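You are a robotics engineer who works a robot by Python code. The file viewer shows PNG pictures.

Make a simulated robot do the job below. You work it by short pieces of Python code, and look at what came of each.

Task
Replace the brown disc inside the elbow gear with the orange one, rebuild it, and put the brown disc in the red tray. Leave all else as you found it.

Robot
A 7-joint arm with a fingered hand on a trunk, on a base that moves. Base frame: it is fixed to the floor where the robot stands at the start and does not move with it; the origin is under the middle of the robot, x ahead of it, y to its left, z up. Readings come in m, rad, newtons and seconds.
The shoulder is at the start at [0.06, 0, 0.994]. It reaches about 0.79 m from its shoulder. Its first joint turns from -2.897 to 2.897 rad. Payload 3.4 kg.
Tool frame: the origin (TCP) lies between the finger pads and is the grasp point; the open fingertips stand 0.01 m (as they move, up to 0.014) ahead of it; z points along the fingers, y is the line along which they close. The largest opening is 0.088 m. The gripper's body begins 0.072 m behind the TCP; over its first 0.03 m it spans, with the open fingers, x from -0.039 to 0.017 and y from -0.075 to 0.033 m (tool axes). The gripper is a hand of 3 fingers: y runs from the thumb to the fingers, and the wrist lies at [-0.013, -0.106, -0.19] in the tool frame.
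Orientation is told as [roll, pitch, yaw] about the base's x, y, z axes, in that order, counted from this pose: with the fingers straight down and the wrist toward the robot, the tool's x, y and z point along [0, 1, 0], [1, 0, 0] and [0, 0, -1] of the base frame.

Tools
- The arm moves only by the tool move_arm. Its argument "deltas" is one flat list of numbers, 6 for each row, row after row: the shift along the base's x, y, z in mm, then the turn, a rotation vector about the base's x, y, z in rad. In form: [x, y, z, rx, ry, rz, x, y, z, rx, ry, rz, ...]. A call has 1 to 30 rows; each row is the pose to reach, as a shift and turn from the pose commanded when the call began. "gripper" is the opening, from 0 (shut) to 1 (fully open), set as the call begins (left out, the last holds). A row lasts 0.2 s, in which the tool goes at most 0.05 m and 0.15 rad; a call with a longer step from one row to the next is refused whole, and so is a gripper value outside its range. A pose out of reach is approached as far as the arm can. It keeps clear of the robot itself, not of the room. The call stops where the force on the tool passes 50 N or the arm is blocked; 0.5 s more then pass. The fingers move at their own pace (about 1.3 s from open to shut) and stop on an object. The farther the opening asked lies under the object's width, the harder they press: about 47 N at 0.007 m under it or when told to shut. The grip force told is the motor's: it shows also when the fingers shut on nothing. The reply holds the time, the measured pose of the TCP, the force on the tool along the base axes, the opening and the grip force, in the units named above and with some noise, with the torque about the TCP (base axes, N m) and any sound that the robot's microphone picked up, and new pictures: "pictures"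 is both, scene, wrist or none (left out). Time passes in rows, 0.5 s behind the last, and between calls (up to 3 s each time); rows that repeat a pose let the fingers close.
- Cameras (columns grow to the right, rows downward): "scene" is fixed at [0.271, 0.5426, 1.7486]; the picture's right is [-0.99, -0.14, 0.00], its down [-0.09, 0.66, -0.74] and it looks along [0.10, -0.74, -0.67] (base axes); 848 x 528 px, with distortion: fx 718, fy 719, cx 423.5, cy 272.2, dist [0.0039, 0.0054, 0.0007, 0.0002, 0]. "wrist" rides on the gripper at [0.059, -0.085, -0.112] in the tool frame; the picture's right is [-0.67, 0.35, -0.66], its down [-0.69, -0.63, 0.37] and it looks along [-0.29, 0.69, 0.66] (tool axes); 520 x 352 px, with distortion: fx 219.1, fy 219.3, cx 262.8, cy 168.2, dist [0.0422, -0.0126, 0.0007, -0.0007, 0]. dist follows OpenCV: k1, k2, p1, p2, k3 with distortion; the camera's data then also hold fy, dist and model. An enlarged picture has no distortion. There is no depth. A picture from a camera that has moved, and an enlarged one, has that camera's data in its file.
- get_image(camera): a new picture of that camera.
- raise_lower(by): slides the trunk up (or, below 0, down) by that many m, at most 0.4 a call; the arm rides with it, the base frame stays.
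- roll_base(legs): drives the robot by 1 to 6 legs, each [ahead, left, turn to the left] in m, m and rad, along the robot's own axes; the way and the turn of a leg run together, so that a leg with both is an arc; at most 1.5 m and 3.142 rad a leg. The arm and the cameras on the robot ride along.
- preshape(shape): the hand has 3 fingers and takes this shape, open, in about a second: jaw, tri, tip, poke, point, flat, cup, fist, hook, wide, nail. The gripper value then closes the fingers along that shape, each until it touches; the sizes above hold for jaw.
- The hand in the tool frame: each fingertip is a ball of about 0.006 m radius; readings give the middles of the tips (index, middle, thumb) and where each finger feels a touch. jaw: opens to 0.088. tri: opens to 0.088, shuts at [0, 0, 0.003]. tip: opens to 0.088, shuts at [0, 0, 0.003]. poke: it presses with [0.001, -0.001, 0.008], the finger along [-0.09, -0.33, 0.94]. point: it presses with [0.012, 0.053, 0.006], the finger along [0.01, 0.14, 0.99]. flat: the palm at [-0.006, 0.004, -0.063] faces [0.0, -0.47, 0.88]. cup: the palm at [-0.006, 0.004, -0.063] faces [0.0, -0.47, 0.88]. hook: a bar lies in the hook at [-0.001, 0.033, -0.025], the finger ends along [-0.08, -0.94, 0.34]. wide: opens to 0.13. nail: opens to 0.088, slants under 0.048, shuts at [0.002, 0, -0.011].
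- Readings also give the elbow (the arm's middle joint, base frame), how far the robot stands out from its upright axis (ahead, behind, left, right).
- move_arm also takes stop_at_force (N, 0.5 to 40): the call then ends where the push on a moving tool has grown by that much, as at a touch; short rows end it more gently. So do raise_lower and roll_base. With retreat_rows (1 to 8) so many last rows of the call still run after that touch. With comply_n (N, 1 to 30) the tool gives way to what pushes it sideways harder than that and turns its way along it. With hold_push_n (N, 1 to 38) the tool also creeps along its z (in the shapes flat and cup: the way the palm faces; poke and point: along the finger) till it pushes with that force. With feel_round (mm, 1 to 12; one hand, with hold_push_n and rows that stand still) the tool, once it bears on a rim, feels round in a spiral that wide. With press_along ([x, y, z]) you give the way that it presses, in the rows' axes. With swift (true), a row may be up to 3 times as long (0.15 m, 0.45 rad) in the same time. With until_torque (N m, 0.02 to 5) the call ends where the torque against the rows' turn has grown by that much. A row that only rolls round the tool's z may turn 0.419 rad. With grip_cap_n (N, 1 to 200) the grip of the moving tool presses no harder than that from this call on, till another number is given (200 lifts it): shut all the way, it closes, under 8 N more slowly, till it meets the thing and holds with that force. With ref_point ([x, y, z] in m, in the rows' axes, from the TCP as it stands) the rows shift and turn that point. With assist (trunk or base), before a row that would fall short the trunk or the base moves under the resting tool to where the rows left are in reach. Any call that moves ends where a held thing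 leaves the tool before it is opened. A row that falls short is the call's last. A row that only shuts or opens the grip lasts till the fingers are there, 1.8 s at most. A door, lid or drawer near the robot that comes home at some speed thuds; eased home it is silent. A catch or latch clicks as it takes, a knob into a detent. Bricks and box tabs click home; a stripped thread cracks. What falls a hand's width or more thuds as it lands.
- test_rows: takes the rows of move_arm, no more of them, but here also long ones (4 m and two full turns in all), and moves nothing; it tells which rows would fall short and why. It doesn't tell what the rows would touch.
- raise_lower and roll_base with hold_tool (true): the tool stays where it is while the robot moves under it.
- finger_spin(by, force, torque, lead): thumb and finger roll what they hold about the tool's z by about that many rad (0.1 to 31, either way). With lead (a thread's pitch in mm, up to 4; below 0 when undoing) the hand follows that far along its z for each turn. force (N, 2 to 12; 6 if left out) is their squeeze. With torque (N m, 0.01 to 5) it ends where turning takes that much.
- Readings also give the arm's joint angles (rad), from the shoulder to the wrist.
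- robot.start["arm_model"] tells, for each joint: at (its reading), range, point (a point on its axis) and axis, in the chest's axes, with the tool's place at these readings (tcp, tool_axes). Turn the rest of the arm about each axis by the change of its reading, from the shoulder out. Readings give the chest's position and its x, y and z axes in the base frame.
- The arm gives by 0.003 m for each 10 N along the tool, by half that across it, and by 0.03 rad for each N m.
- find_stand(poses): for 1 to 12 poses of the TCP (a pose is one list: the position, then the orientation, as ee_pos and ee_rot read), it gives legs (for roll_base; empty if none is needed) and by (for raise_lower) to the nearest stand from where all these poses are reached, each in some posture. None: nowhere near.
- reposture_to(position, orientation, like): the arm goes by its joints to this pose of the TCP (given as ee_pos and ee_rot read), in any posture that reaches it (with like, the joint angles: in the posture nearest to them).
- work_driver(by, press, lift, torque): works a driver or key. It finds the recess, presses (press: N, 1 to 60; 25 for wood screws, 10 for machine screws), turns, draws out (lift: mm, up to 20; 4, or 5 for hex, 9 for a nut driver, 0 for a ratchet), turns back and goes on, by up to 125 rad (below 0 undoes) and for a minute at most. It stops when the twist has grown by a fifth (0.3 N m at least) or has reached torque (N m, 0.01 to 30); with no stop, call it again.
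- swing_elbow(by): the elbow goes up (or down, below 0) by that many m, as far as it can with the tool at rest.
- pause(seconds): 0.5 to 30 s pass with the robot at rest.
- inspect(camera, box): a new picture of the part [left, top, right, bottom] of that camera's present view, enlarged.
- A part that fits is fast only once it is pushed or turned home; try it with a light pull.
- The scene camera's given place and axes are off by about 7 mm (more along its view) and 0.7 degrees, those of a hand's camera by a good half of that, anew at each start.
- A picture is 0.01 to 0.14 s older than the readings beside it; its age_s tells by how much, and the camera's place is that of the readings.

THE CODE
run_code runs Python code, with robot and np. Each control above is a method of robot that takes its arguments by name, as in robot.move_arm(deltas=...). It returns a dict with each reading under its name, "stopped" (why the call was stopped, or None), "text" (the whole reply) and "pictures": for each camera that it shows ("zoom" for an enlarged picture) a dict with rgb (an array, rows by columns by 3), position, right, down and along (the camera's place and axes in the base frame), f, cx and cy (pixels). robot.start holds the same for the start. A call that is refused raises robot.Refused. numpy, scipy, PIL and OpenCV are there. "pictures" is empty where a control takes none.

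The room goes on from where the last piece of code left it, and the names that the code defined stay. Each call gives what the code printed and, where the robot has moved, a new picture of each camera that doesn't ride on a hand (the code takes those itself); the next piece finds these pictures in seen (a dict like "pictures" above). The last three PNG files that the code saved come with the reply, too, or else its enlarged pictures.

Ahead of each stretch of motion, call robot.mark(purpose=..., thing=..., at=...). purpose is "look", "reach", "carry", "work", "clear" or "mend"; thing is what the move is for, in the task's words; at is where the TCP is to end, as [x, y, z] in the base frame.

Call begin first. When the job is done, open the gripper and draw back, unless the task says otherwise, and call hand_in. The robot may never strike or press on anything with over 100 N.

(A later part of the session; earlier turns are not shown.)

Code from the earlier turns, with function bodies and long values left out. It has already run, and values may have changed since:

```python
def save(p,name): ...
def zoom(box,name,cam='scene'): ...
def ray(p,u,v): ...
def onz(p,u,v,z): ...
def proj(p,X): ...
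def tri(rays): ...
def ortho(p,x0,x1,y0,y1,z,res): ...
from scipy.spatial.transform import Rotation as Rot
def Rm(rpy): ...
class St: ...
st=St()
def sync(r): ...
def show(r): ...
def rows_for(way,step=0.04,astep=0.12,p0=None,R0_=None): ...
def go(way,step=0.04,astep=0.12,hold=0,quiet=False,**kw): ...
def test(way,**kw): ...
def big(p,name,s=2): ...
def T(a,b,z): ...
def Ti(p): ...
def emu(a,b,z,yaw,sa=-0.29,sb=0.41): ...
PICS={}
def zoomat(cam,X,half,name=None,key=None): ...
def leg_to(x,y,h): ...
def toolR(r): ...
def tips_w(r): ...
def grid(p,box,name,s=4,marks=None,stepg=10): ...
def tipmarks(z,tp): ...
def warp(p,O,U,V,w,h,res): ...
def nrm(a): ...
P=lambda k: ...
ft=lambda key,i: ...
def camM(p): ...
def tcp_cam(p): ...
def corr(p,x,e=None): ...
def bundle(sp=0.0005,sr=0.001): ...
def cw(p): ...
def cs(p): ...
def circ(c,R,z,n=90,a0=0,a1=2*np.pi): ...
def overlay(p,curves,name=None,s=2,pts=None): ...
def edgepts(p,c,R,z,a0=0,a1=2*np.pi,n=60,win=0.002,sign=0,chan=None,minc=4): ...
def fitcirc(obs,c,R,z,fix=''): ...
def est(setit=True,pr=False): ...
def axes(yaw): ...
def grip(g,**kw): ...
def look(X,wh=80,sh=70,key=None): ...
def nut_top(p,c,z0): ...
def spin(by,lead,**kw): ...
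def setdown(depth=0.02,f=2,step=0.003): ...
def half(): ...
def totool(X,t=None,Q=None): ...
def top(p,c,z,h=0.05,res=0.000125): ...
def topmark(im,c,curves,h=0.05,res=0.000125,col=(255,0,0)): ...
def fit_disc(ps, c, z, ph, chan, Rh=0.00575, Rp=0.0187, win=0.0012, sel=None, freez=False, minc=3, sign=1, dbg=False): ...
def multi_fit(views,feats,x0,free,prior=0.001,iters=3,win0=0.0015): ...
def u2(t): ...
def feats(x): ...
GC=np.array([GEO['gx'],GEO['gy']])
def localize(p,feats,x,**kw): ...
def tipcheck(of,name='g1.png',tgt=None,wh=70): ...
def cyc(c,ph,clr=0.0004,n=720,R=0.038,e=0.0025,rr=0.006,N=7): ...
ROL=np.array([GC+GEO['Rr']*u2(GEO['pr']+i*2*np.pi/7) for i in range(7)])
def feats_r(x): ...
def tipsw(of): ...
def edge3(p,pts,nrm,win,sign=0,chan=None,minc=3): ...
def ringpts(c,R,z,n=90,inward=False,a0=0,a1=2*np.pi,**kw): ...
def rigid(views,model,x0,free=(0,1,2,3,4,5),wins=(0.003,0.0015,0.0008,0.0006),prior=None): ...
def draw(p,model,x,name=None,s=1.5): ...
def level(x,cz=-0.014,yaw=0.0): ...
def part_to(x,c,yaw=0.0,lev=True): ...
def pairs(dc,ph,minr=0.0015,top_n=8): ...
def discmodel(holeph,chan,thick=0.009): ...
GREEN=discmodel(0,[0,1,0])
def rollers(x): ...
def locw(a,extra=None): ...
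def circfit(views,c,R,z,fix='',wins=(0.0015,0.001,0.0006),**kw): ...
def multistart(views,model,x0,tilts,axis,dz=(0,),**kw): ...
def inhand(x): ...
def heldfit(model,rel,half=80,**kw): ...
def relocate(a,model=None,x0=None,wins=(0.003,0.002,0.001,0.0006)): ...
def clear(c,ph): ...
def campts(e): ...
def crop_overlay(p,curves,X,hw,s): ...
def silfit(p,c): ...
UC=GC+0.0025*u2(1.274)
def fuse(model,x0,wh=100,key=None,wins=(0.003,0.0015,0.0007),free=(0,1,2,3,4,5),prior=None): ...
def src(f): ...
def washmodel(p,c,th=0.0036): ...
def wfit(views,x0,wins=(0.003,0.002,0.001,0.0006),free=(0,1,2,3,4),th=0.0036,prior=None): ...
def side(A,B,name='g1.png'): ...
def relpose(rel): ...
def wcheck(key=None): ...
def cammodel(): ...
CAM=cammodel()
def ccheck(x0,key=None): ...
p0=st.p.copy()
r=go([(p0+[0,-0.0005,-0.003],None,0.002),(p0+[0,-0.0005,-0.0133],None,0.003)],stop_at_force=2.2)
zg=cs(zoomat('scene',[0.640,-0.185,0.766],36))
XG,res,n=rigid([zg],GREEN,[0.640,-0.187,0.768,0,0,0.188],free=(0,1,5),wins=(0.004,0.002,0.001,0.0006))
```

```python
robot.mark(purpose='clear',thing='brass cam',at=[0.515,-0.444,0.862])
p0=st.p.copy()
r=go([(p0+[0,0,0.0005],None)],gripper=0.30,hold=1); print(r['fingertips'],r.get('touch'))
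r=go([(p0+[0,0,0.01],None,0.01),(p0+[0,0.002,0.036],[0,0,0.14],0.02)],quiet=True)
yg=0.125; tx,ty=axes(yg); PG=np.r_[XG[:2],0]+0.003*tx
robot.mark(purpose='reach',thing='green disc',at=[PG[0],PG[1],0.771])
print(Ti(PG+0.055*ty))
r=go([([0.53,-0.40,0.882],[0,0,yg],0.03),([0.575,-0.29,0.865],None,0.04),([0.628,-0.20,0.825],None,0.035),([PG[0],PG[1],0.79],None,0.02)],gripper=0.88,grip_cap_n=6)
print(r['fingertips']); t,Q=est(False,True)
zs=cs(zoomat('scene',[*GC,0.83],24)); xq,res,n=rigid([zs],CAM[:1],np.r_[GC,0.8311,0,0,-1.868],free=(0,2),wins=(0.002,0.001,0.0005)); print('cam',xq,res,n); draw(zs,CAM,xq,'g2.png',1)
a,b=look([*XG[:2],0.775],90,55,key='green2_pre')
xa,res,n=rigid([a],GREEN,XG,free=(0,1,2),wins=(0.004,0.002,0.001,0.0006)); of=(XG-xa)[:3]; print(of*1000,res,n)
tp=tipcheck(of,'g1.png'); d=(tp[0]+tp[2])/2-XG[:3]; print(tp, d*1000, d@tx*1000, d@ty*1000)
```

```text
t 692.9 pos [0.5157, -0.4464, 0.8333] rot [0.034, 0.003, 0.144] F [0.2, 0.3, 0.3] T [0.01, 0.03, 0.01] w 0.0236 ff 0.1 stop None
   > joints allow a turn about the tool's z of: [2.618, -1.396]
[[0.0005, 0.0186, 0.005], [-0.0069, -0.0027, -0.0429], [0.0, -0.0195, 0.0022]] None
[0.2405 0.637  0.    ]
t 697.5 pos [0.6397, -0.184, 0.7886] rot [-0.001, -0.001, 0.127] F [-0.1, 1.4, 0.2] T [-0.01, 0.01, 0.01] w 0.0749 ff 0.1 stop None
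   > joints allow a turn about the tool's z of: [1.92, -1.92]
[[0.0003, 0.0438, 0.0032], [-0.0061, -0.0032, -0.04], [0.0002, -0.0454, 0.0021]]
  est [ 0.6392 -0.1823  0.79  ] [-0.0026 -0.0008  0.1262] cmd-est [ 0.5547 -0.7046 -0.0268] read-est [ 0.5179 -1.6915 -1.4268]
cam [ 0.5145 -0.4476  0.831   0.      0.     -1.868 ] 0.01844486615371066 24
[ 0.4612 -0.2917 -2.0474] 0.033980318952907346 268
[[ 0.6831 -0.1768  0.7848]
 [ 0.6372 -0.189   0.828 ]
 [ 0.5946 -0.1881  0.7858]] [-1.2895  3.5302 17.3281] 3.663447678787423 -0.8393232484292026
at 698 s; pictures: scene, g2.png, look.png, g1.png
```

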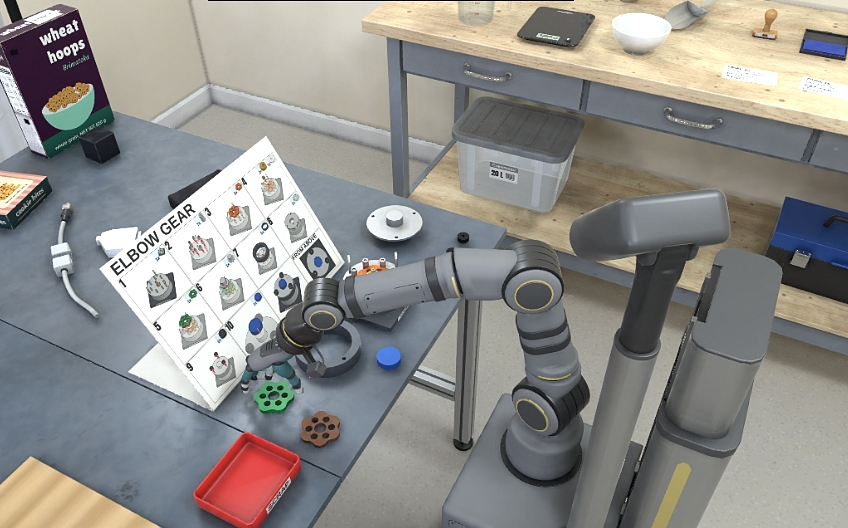

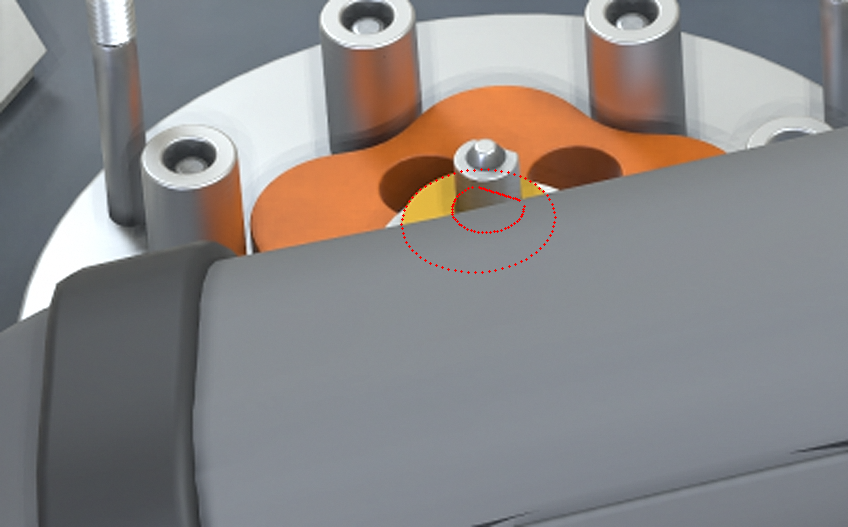

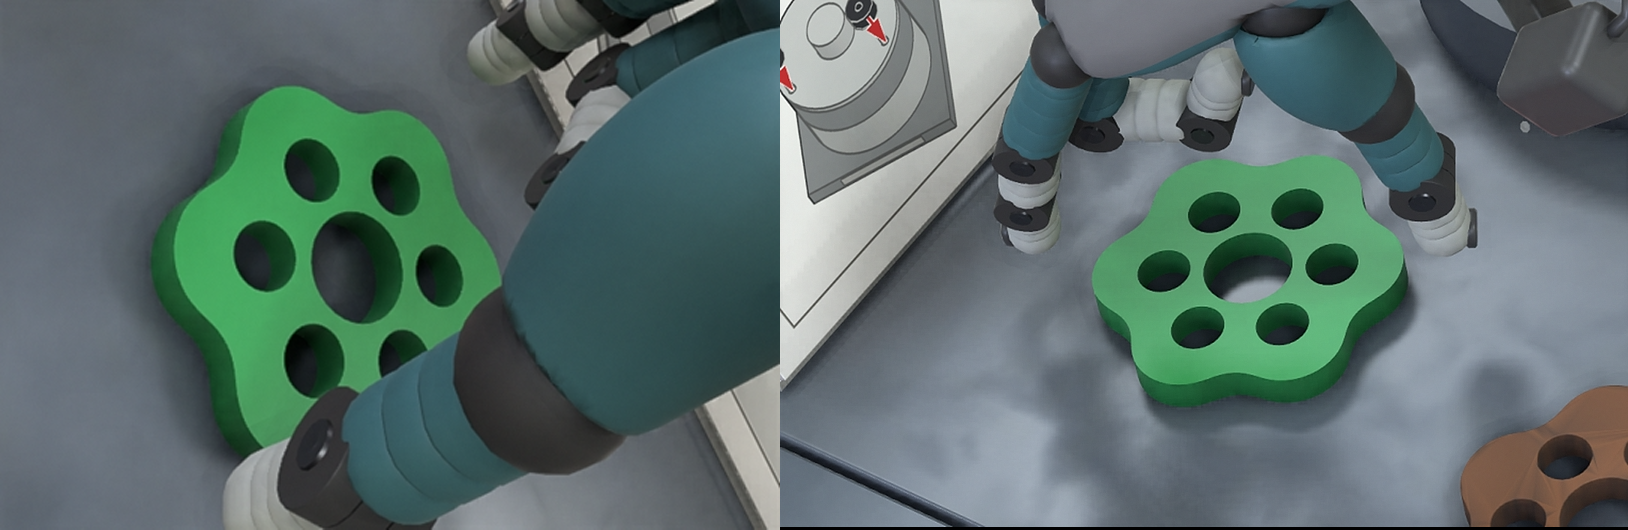

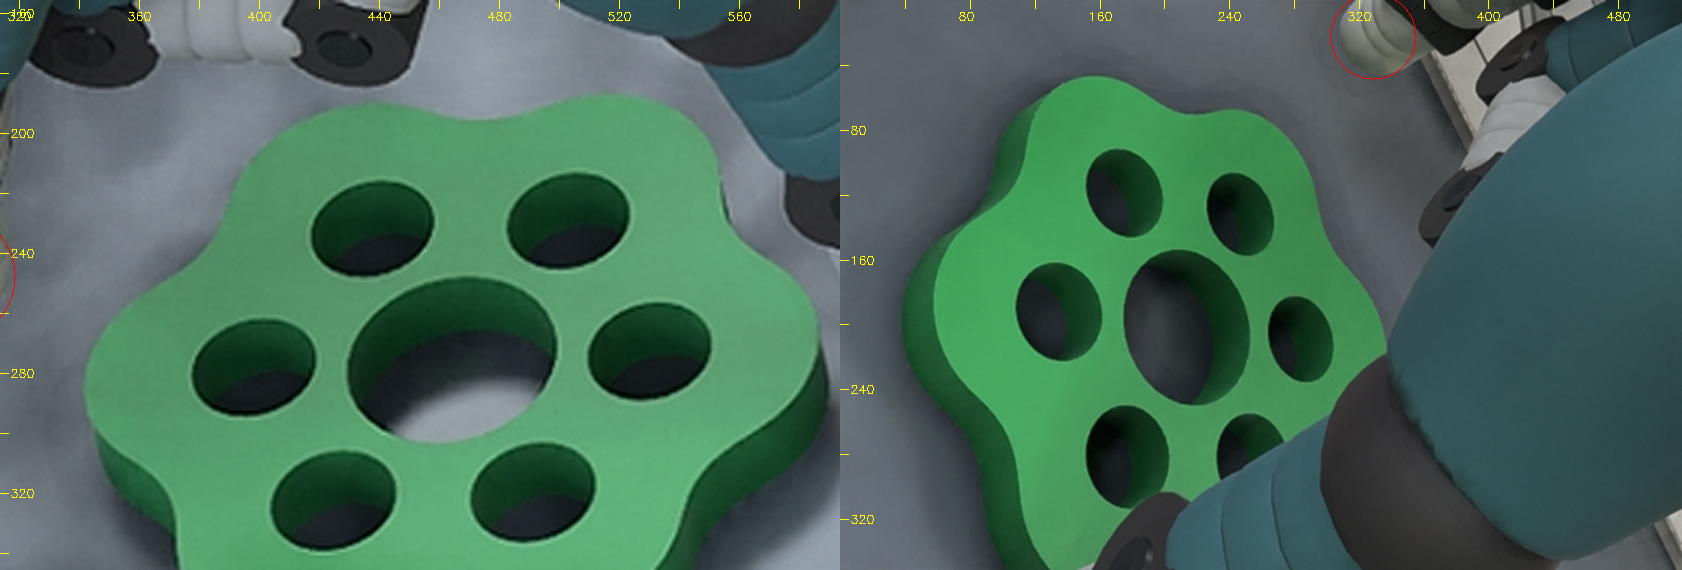

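```python
p0=st.p.copy(); sh=0.0006*ty-0.0003*tx
r=go([(p0+sh+[0,0,-0.012],None,0.012),(p0+sh+[0,0,-0.0188],None,0.007)]); print(r.get('touch'))
tp=tipsw(of); d=(tp[0]+tp[2])/2-XG[:3]; print(d*1000, d@tx*1000, d@ty*1000)
r=go([(st.p,None)],gripper=0.0,grip_cap_n=6,hold=1); print(r['fingertips'],r.get('touch'))
a,b=look([*XG[:2],0.768],100,55,key='green2_grip')
xg,res,n=rigid([b],GREEN,XG,wins=(0.002,0.001,0.0006),prior=[0.002]*3+[0.1]*3); print(xg,res,n)
```

```text
t 698.6 pos [0.639, -0.1858, 0.7695] rot [-0.003, -0.001, 0.128] F [-1.1, 0.0, -0.3] T [-0.03, -0.02, -0.01] w 0.0749 ff 0.1 stop None
   > joints allow a turn about the tool's z of: [2.094, -2.094]
None
[-1.43    2.3921 -2.4513] 2.5517054619238304 -1.1206471672193241
t 699.9 pos [0.639, -0.1858, 0.7698] rot [-0.001, -0.001, 0.128] F [1.0, 0.6, -0.2] T [0.03, -0.03, 0.03] w 0.0644 ff 6.0 stop None
   > mean force: [0.13, -0.01, 0.43]
   > touch: [[0.0003, 0.0329, 0.0023], -, [-0.0011, -0.0348, 0.0031]]
   > joints allow a turn about the tool's z of: [2.094, -2.094]
[[-0.0001, 0.0364, 0.0031], [-0.007, -0.0022, -0.045], [-0.0008, -0.0393, 0.0028]] [[0.0003, 0.0329, 0.0023], None, [-0.0011, -0.0348, 0.0031]]
[ 0.6368 -0.1855  0.7697  0.0041 -0.0029  0.2194] 0.04914958697266325 186
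at 700 s; pictures: scene, look.png
```

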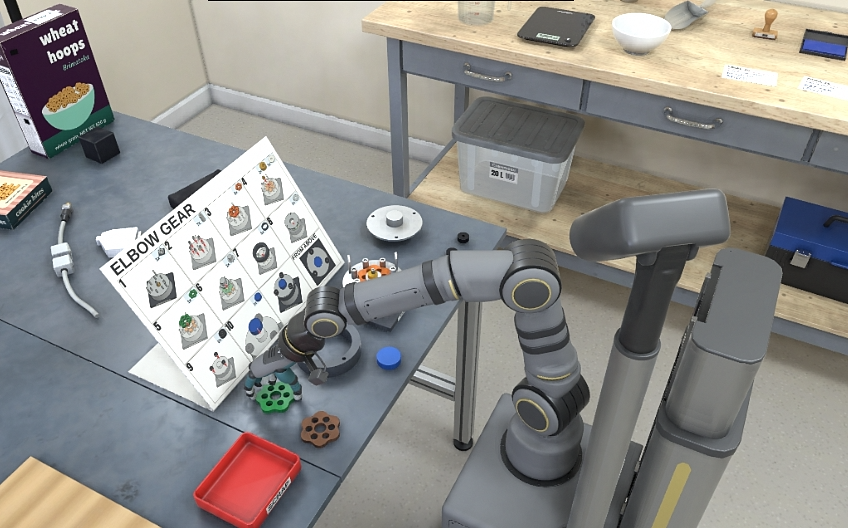

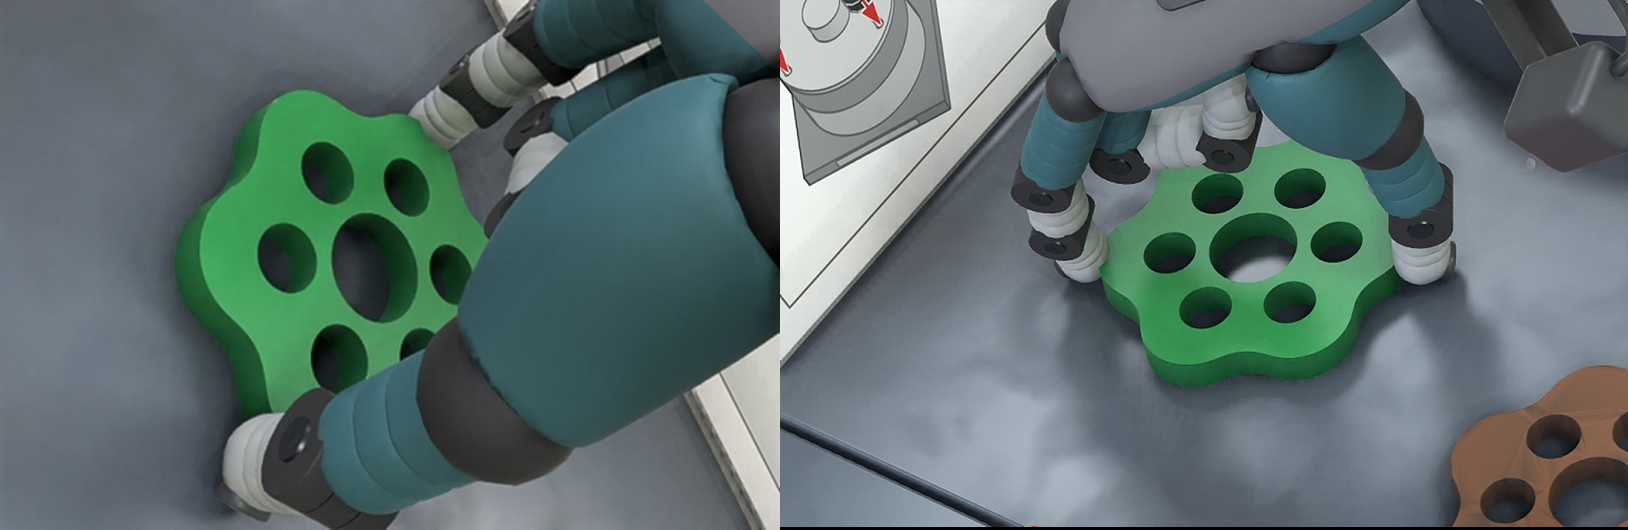

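```python
robot.mark(purpose='carry',thing='green disc',at=[UC[0],UC[1]+0.003,0.833])
xg,res,n=rigid([b],GREEN,np.r_[xg[:2],0.768,0,0,xg[5]],free=(0,1,5),wins=(0.002,0.001,0.0006)); print(xg,res,n)
p0=st.p.copy()
r=go([(p0+[0,0,0.008],None,0.008),(p0+[-0.004,-0.006,0.035],None,0.015)]); print(r['fingertips'],r.get('touch'))
t,Q=est(False,True)
a,b=look(t-[0,0,0.004],100,55,key='green2_up')
x0=xg+np.r_[st.p-p0,0,0,0]
xs,res,n=rigid([a],GREEN,x0-np.r_[of,0,0,0]); print(xs,res,n)
xb_,res,n=rigid([b],GREEN,x0,prior=[0.002]*3+[1]*3); print(xb_,res,n)
relG=inhand(xs); print(relG[0])
tp=tipsw(0)
for ph in (0.222,):
    Rr=Rot.from_rotvec([0,0,ph-xs[5]])*Rot.from_rotvec([-xs[3],-xs[4],0]); q=Rr.apply(tp-xs[:3])+np.r_[UC,0.8312]
    print(q,[ (np.linalg.norm(ROL-q[i,:2],axis=1).min()-0.012)*1000 for i in (0,2)])
side(draw(a,GREEN,xs,None,1.5),draw(b,GREEN,xb_,None,1))
```

```text
[ 0.6374 -0.1868  0.768   0.      0.      0.2147] 0.0496761995467665 280
t 701.0 pos [0.6354, -0.1905, 0.8066] rot [-0.001, -0.001, 0.127] F [-0.5, -0.8, -0.1] T [-0.04, 0.01, -0.01] w 0.0645 ff 5.9 stop None
   > touch: [[-0.0002, 0.0326, 0.003], -, [-0.0012, -0.035, 0.0026]]
   > joints allow a turn about the tool's z of: [1.92, -1.92]
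[[-0.0001, 0.0364, 0.0031], [-0.0067, -0.0007, -0.049], [-0.0008, -0.0393, 0.0028]] [[-0.0002, 0.0326, 0.003], None, [-0.0012, -0.035, 0.0026]]
  est [ 0.6358 -0.19    0.8065] [-0.0006  0.0012  0.1267] cmd-est [ 0.619   0.7343 -0.3347] read-est [-0.3505 -0.5298  0.0653]
[ 0.6339 -0.1919  0.8058  0.0056  0.0065  0.2148] 0.026290804422283987 227
[ 0.6336 -0.1916  0.8043  0.0055  0.0038  0.2157] 0.059270914882447734 277
[-0.0017 -0.0021  0.0007]
[[ 0.5531 -0.4386  0.829 ]
 [ 0.5169 -0.4497  0.8809]
 [ 0.4781 -0.4493  0.8289]] [np.float64(-0.16452913383814027), np.float64(0.23534649641690325)]
at 701 s; pictures: scene, look.png, g1.png
```

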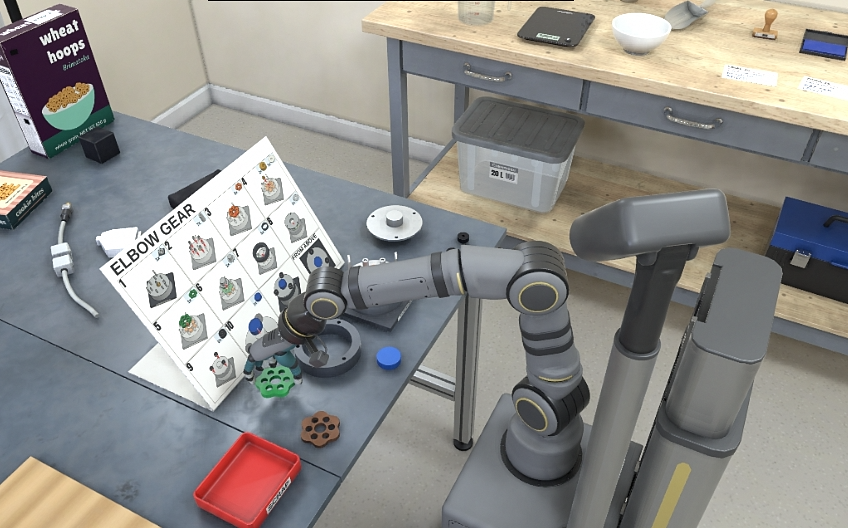

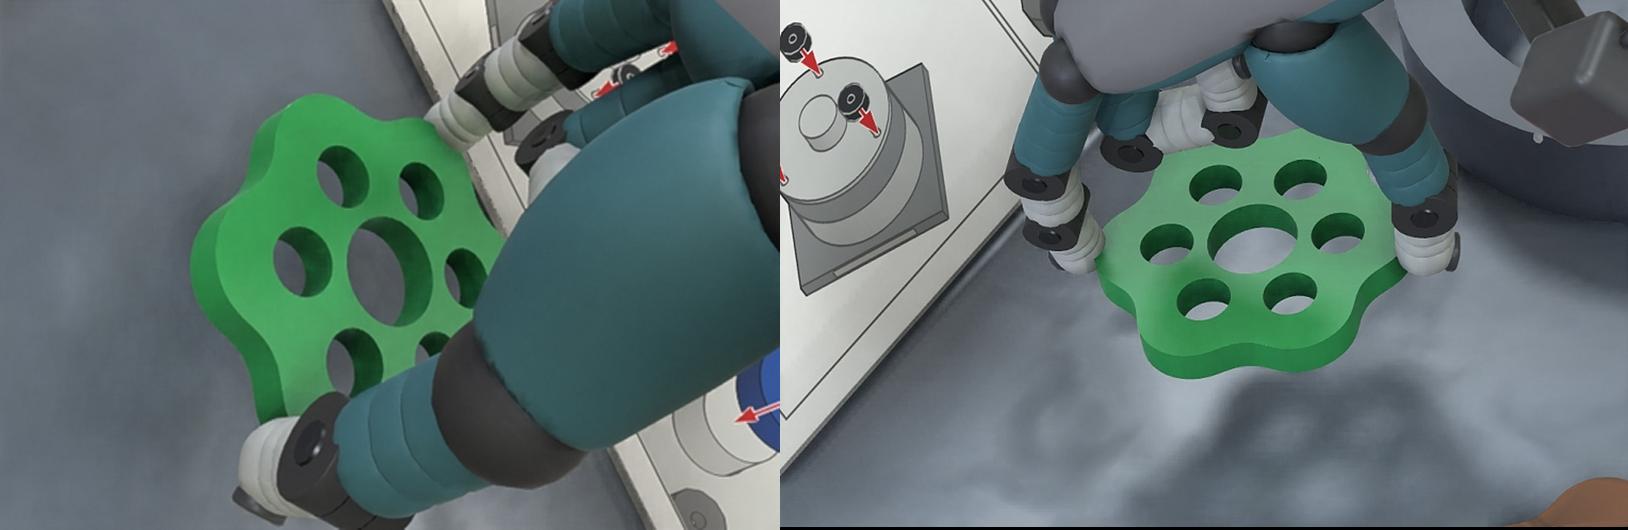

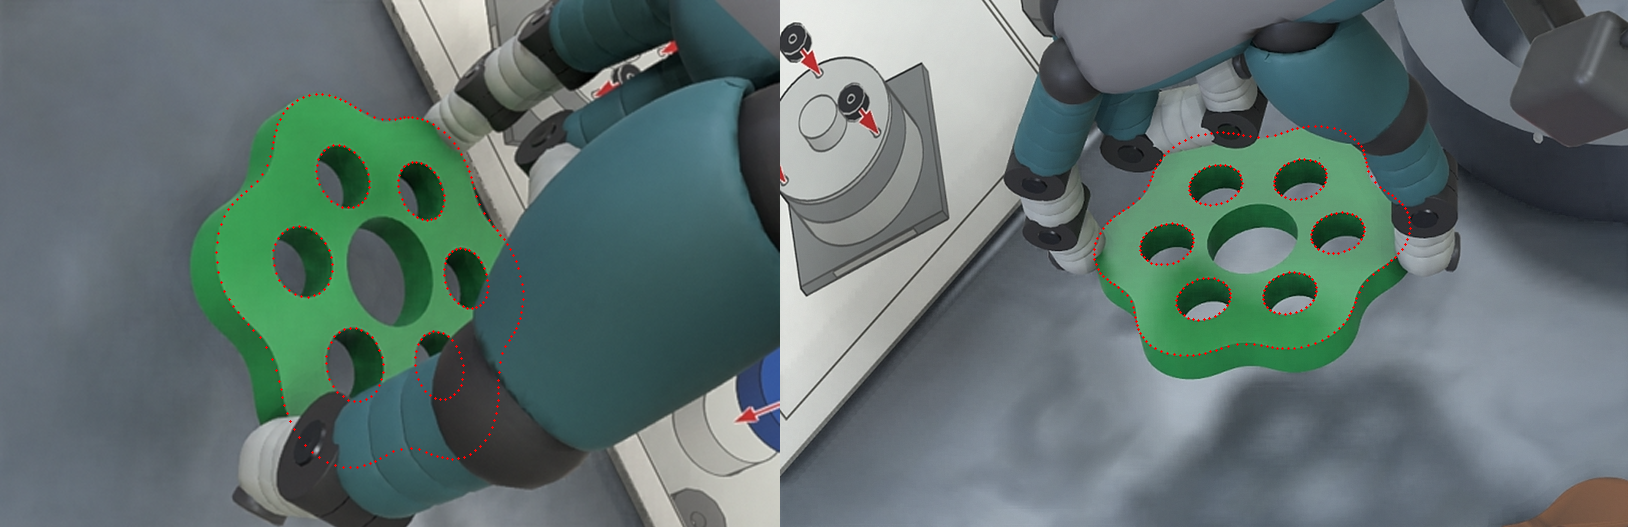

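```python
xg=xb_.copy(); xg[3:5]=(xs[3:5]+xb_[3:5])/2
pt,Rt=part_to(xg,[UC[0],UC[1],0.8445],yaw=0.224-xg[5]); print(pt,Rt.as_euler('xyz'))
way=[([0.61,-0.225,0.85],None,0.03),([0.555,-0.335,0.881],Rt,0.035),([pt[0]+0.006,pt[1]+0.018,0.879],Rt,0.03),([pt[0],pt[1],0.868],Rt,0.015),(pt,Rt,0.011)]
r=go(way); print(r['fingertips'],r.get('touch'))
xg,aq,b,dx=fuse(GREEN,np.r_[UC,0.8445,0,0,0.224],key='green2_over')
print('err vs UC',(xg[:2]-UC)*1000, clear(xg[:2],xg[5])*1000)
```

```text
[ 0.5179 -0.4429  0.8464] [-0.0062 -0.0044  0.1333]
t 704.6 pos [0.5182, -0.4418, 0.8454] rot [-0.003, -0.005, 0.129] F [0.0, -0.7, 0.0] T [0.01, 0.02, 0.01] w 0.0628 ff 5.8 stop None
   > touch: [[-0.0002, 0.0327, 0.0026], -, [0.0006, -0.035, 0.002]]
   > joints allow a turn about the tool's z of: [2.618, -1.396]
[[-0.0001, 0.0364, 0.0031], [-0.0067, -0.0007, -0.049], [0.0009, -0.0383, 0.0018]] [[-0.0002, 0.0327, 0.0026], None, [0.0006, -0.035, 0.002]]
  wrist off [ 0.8921 -0.2805 -1.6667] 0.07922412197235552 140
  part [ 0.5174 -0.4422  0.8446  0.0156  0.0092  0.2042] 0.06399701618109259 538 rel GC [2.9493 5.3713]
err vs UC [2.2181 2.9806] [-2.0918  2.8787  4.1887  3.8901  2.457  -0.1047 -3.2324]
at 705 s; pictures: scene, look.png, g1.png
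```

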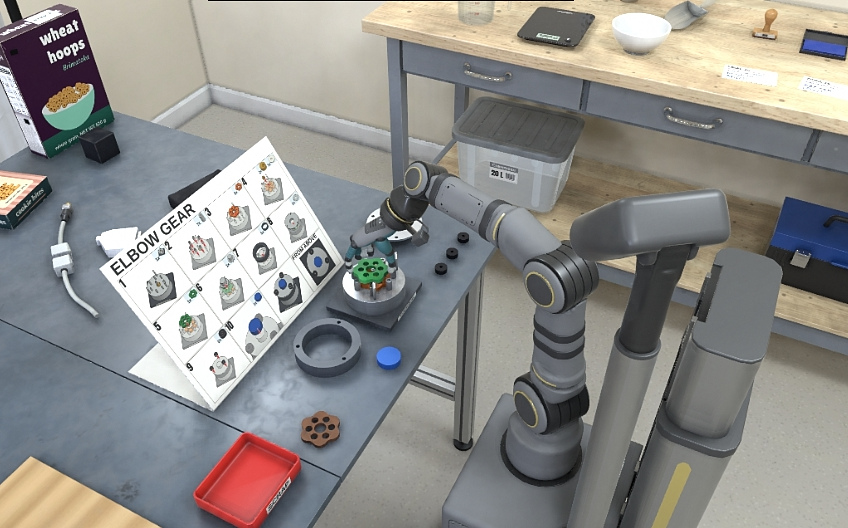

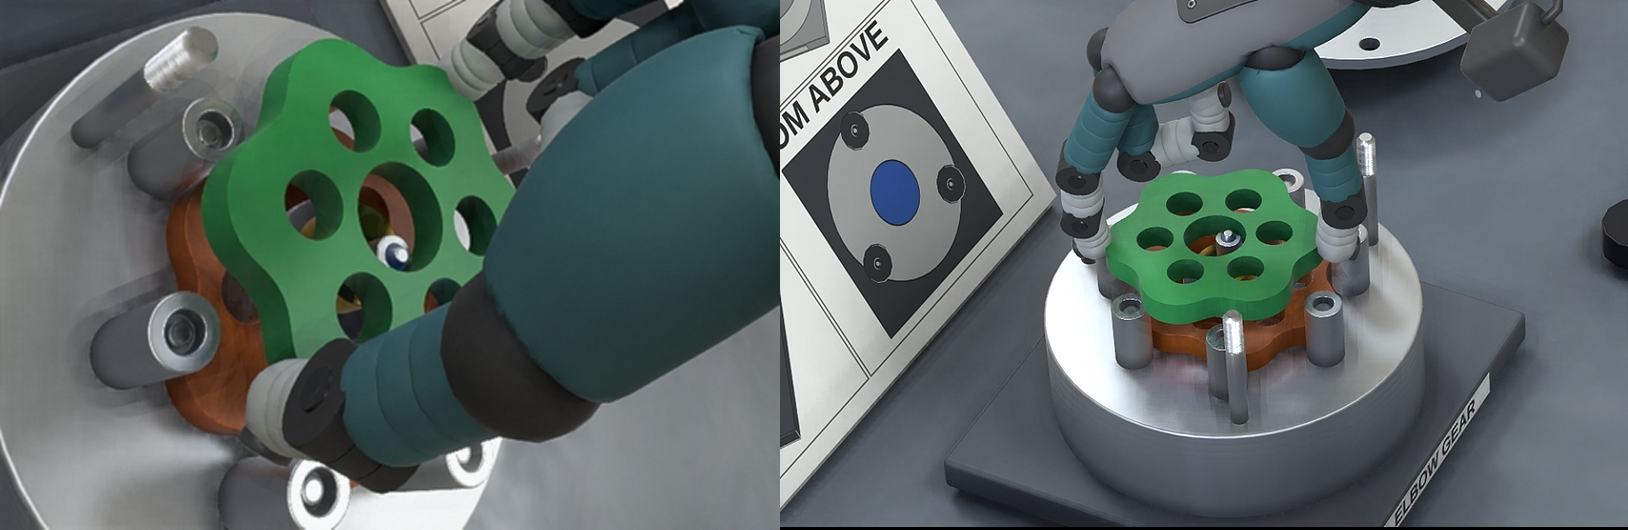

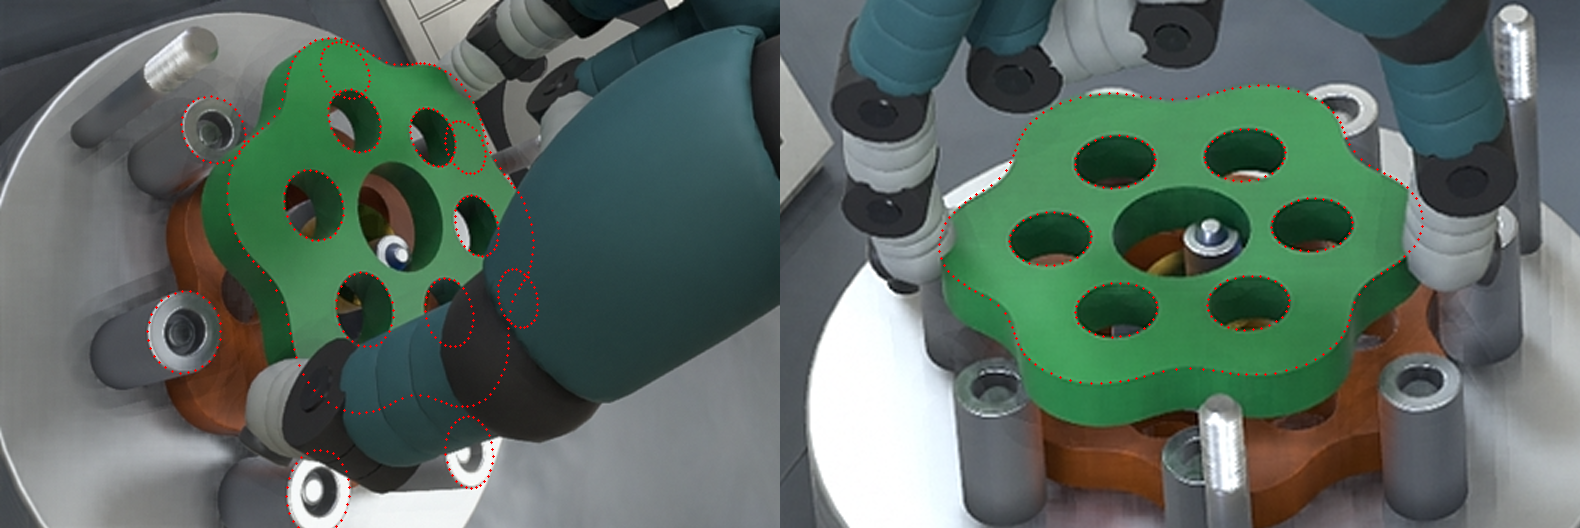

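```python
robot.mark(purpose='work',thing='green disc',at=[0.5165,-0.4435,0.833])
p1,R1=part_to(xg,[UC[0]+0.0003,UC[1]+0.0004,0.8422],yaw=0.225-xg[5])
r=go([(p1+[0,0,0.001],R1,0.003),(p1,R1,0.002)]); print(r['fingertips'],r.get('touch'))
xg,aq,b,dx=fuse(GREEN,np.r_[UC,0.8422,0,0,0.224],key='green2_over2')
print('err vs UC',(xg[:2]-UC)*1000, clear(xg[:2],xg[5])*1000)
```

```text
t 705.5 pos [0.5169, -0.4466, 0.843] rot [-0.023, -0.014, 0.155] F [-0.4, -0.3, -0.9] T [-0.03, 0.0, 0.02] w 0.0639 ff 6.0 stop None
   > touch: [[0.0002, 0.0326, 0.0023], -, [-0.0005, -0.0357, 0.0027]]
   > joints allow a turn about the tool's z of: [2.618, -1.396]
[[-0.0001, 0.0364, 0.0031], [-0.0067, -0.0007, -0.049], [0.0, -0.0382, 0.0031]] [[0.0002, 0.0326, 0.0023], None, [-0.0005, -0.0357, 0.0027]]
  wrist off [ 0.2006  1.0099 -0.5533] 0.0981456014660341 127
  part [ 0.5148 -0.4461  0.8423  0.0042 -0.0076  0.2287] 0.061241342164475646 528 rel GC [0.4015 1.4989]
err vs UC [-0.3297 -0.8918] [ 0.9628  0.0827 -0.44   -0.5769 -0.336   0.2553  1.1023]
at 706 s; pictures: scene, look.png, g1.png
```

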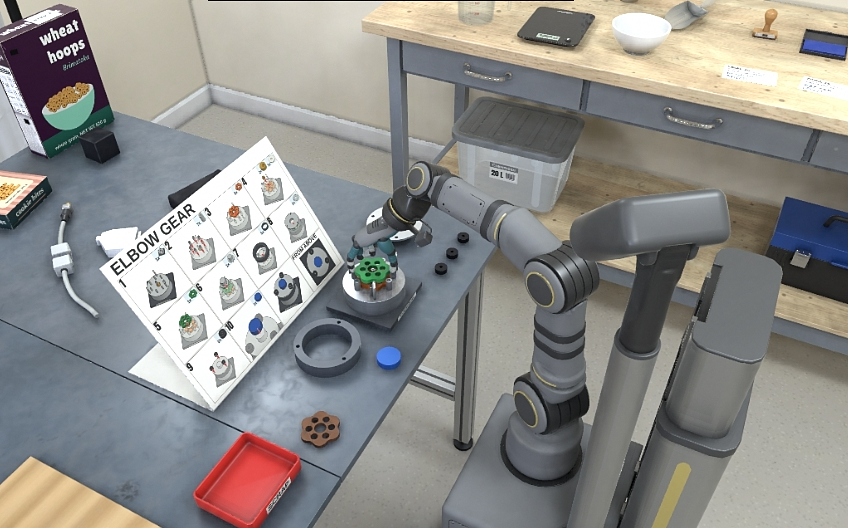

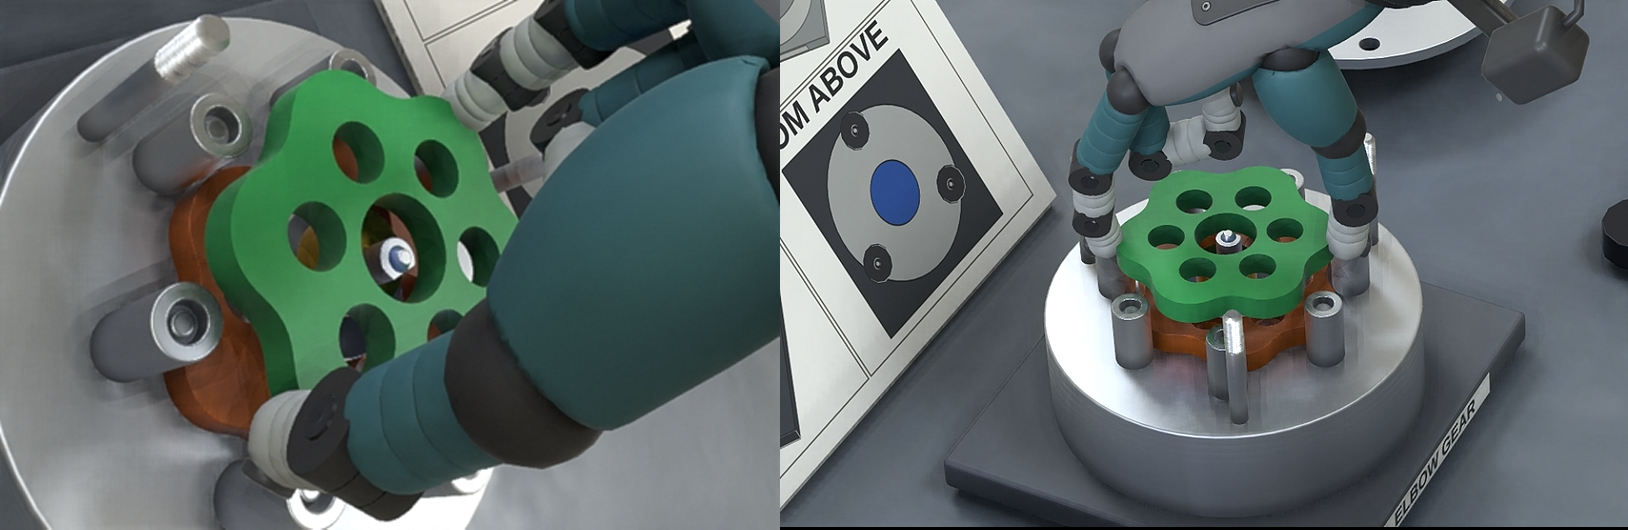

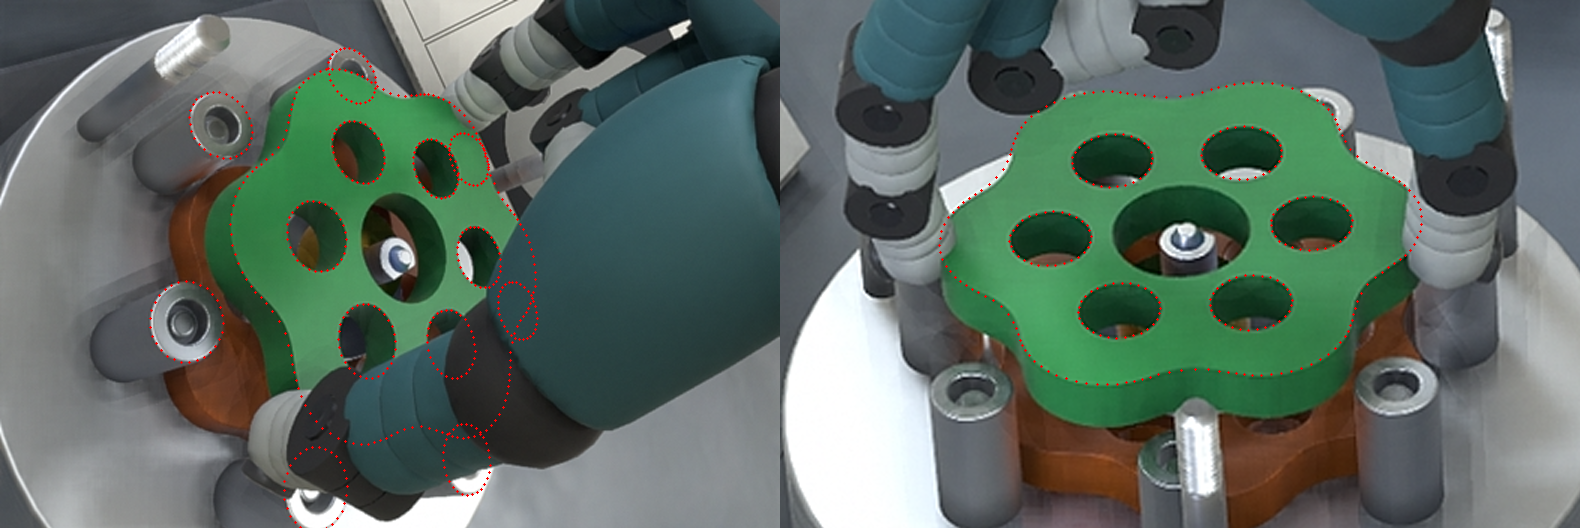

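```python
p0=st.p.copy()
r=go([(p0+[0.0002,0.0006,-0.001],None,0.0013),(p0+[0.0002,0.0006,-0.006],None,0.0013)],stop_at_force=2.0); print(r['fingertips'],r.get('touch'))
xg,aq,b,dx=fuse(GREEN,np.r_[UC,0.837,0,0,0.226],key='green2_in1')
print('err vs UC',(xg[:2]-UC)*1000, clear(xg[:2],xg[5])*1000)
```

```text
t 707.1 pos [0.5164, -0.4459, 0.8396] rot [-0.019, -0.013, 0.156] F [0.8, -0.4, 0.7] T [0.01, 0.02, -0.01] w 0.0624 ff 6.4 stop stopped in row 5: the force on the tool changed by as much as was asked; the commanded pose now lies on the row's line, as far along as the tool got
   > touch: [[-0.0001, 0.0324, 0.0025], -, [-0.0009, -0.0348, 0.0017]]
   > joints allow a turn about the tool's z of: [2.618, -1.396]
   > stopped in row 5: the force on the tool changed by as much as was asked; the commanded pose now lies on the row's line, as far along as the tool got
[[-0.0001, 0.0364, 0.0031], [-0.0067, -0.0007, -0.049], [-0.0007, -0.0391, 0.0026]] [[-0.0001, 0.0324, 0.0025], None, [-0.0009, -0.0348, 0.0017]]
  wrist off [ 1.3683 -0.6387 -0.727 ] 0.09624744730303558 157
  part [ 0.5149 -0.4466  0.84   -0.0892  0.0032  0.2443] 0.06249225845161854 525 rel GC [0.5347 0.985 ]
err vs UC [-0.1965 -1.4057] [ 1.2564  0.0632 -0.7358 -1.0157 -0.7307  0.1161  1.4083]
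at 707 s; pictures: scene, look.png, g1.png
```

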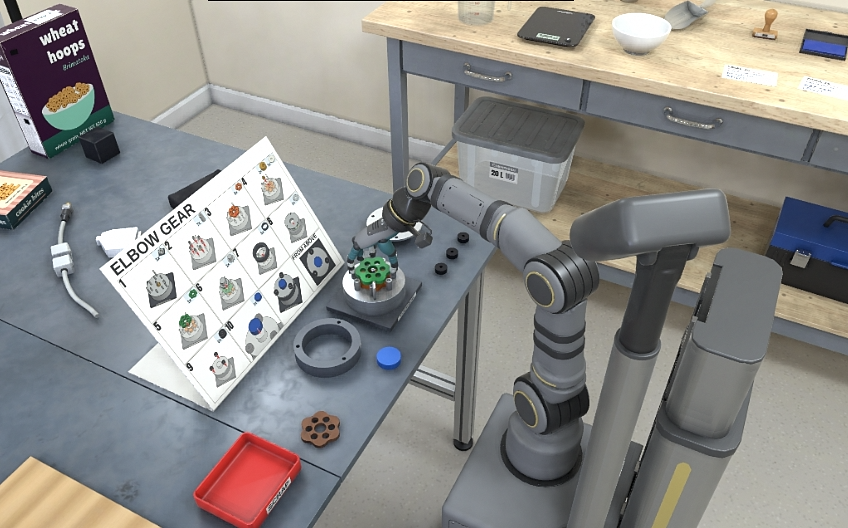

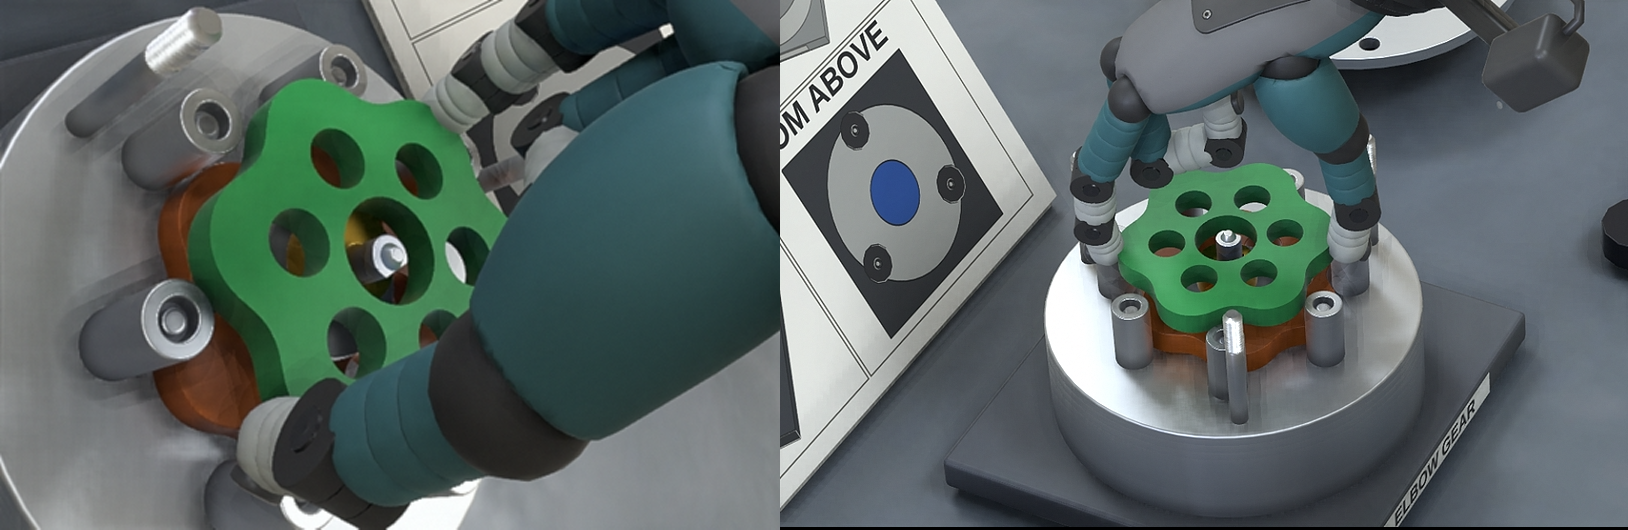

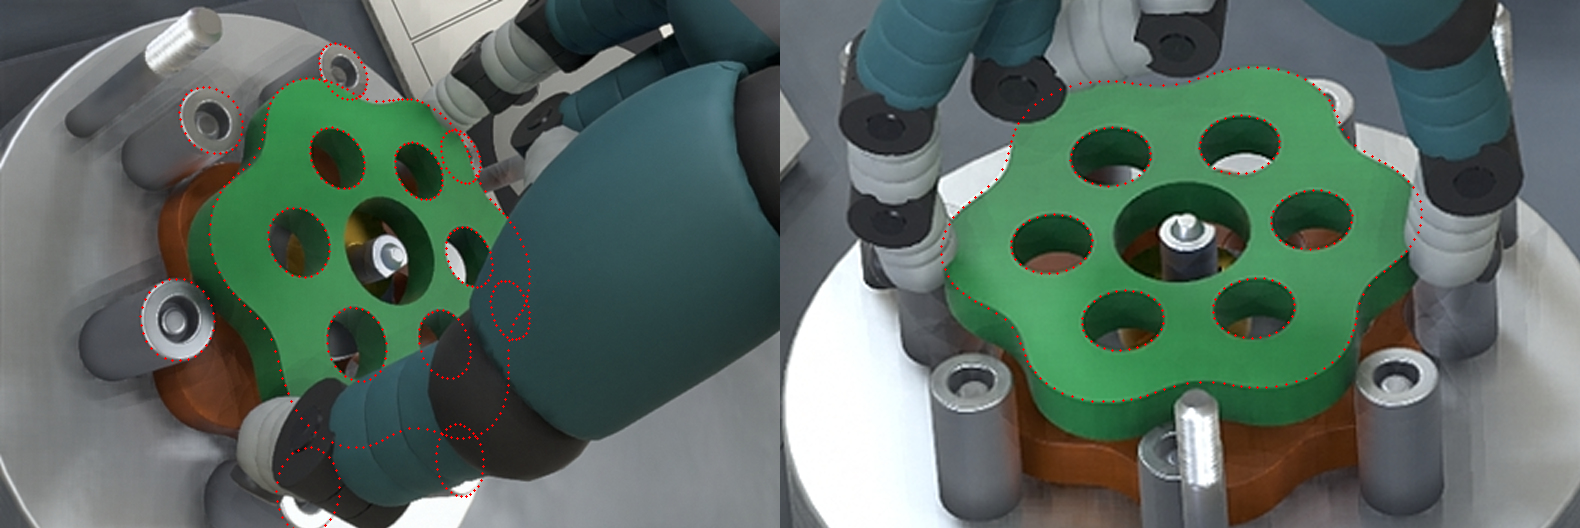

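```python
t,Q=half()
p1,R1=part_to(xg,[UC[0],UC[1]+0.0002,0.8402],yaw=0.228-xg[5]); print((p1-st.p)*1000)
r=go([(p1,R1,0.0008)],astep=0.035); print(r['fingertips'],r.get('touch'))
xg,aq,b,dx=fuse(GREEN,np.r_[UC,0.840,0,0,0.226],key='green2_in2')
print('err vs UC',(xg[:2]-UC)*1000, clear(xg[:2],xg[5])*1000)
```

```text
est [ 0.5157 -0.4445  0.8397] [-0.0207 -0.0138  0.156 ] cmd-est [ 0.6995 -1.3819 -0.1336] read-est [ 0.6995 -1.3819 -0.1336]
[0.2205 1.6109 0.3352]
t 708.2 pos [0.5143, -0.4463, 0.8412] rot [0.068, -0.031, 0.135] F [0.1, 0.7, 0.8] T [0.0, 0.04, 0.01] w 0.0624 ff 6.0 stop None
   > touch: [[0.0003, 0.0333, 0.0031], -, [-0.0006, -0.0344, 0.0023]]
   > joints allow a turn about the tool's z of: [2.618, -1.396]
[[-0.0001, 0.0364, 0.0031], [-0.0067, -0.0007, -0.049], [-0.0007, -0.0391, 0.0026]] [[0.0003, 0.0333, 0.0031], None, [-0.0006, -0.0344, 0.0023]]
  wrist off [ 1.4577  0.4436 -0.7679] 0.08859649747313456 147
  part [ 0.5148 -0.4454  0.8401 -0.093  -0.0165  0.2288] 0.09826956657546515 539 rel GC [0.4216 2.1599]
err vs UC [-0.3096 -0.2308] [ 0.3999  0.0451 -0.0345  0.0624  0.2788  0.5615  0.7818]
at 708 s; pictures: scene, look.png, g1.png
```

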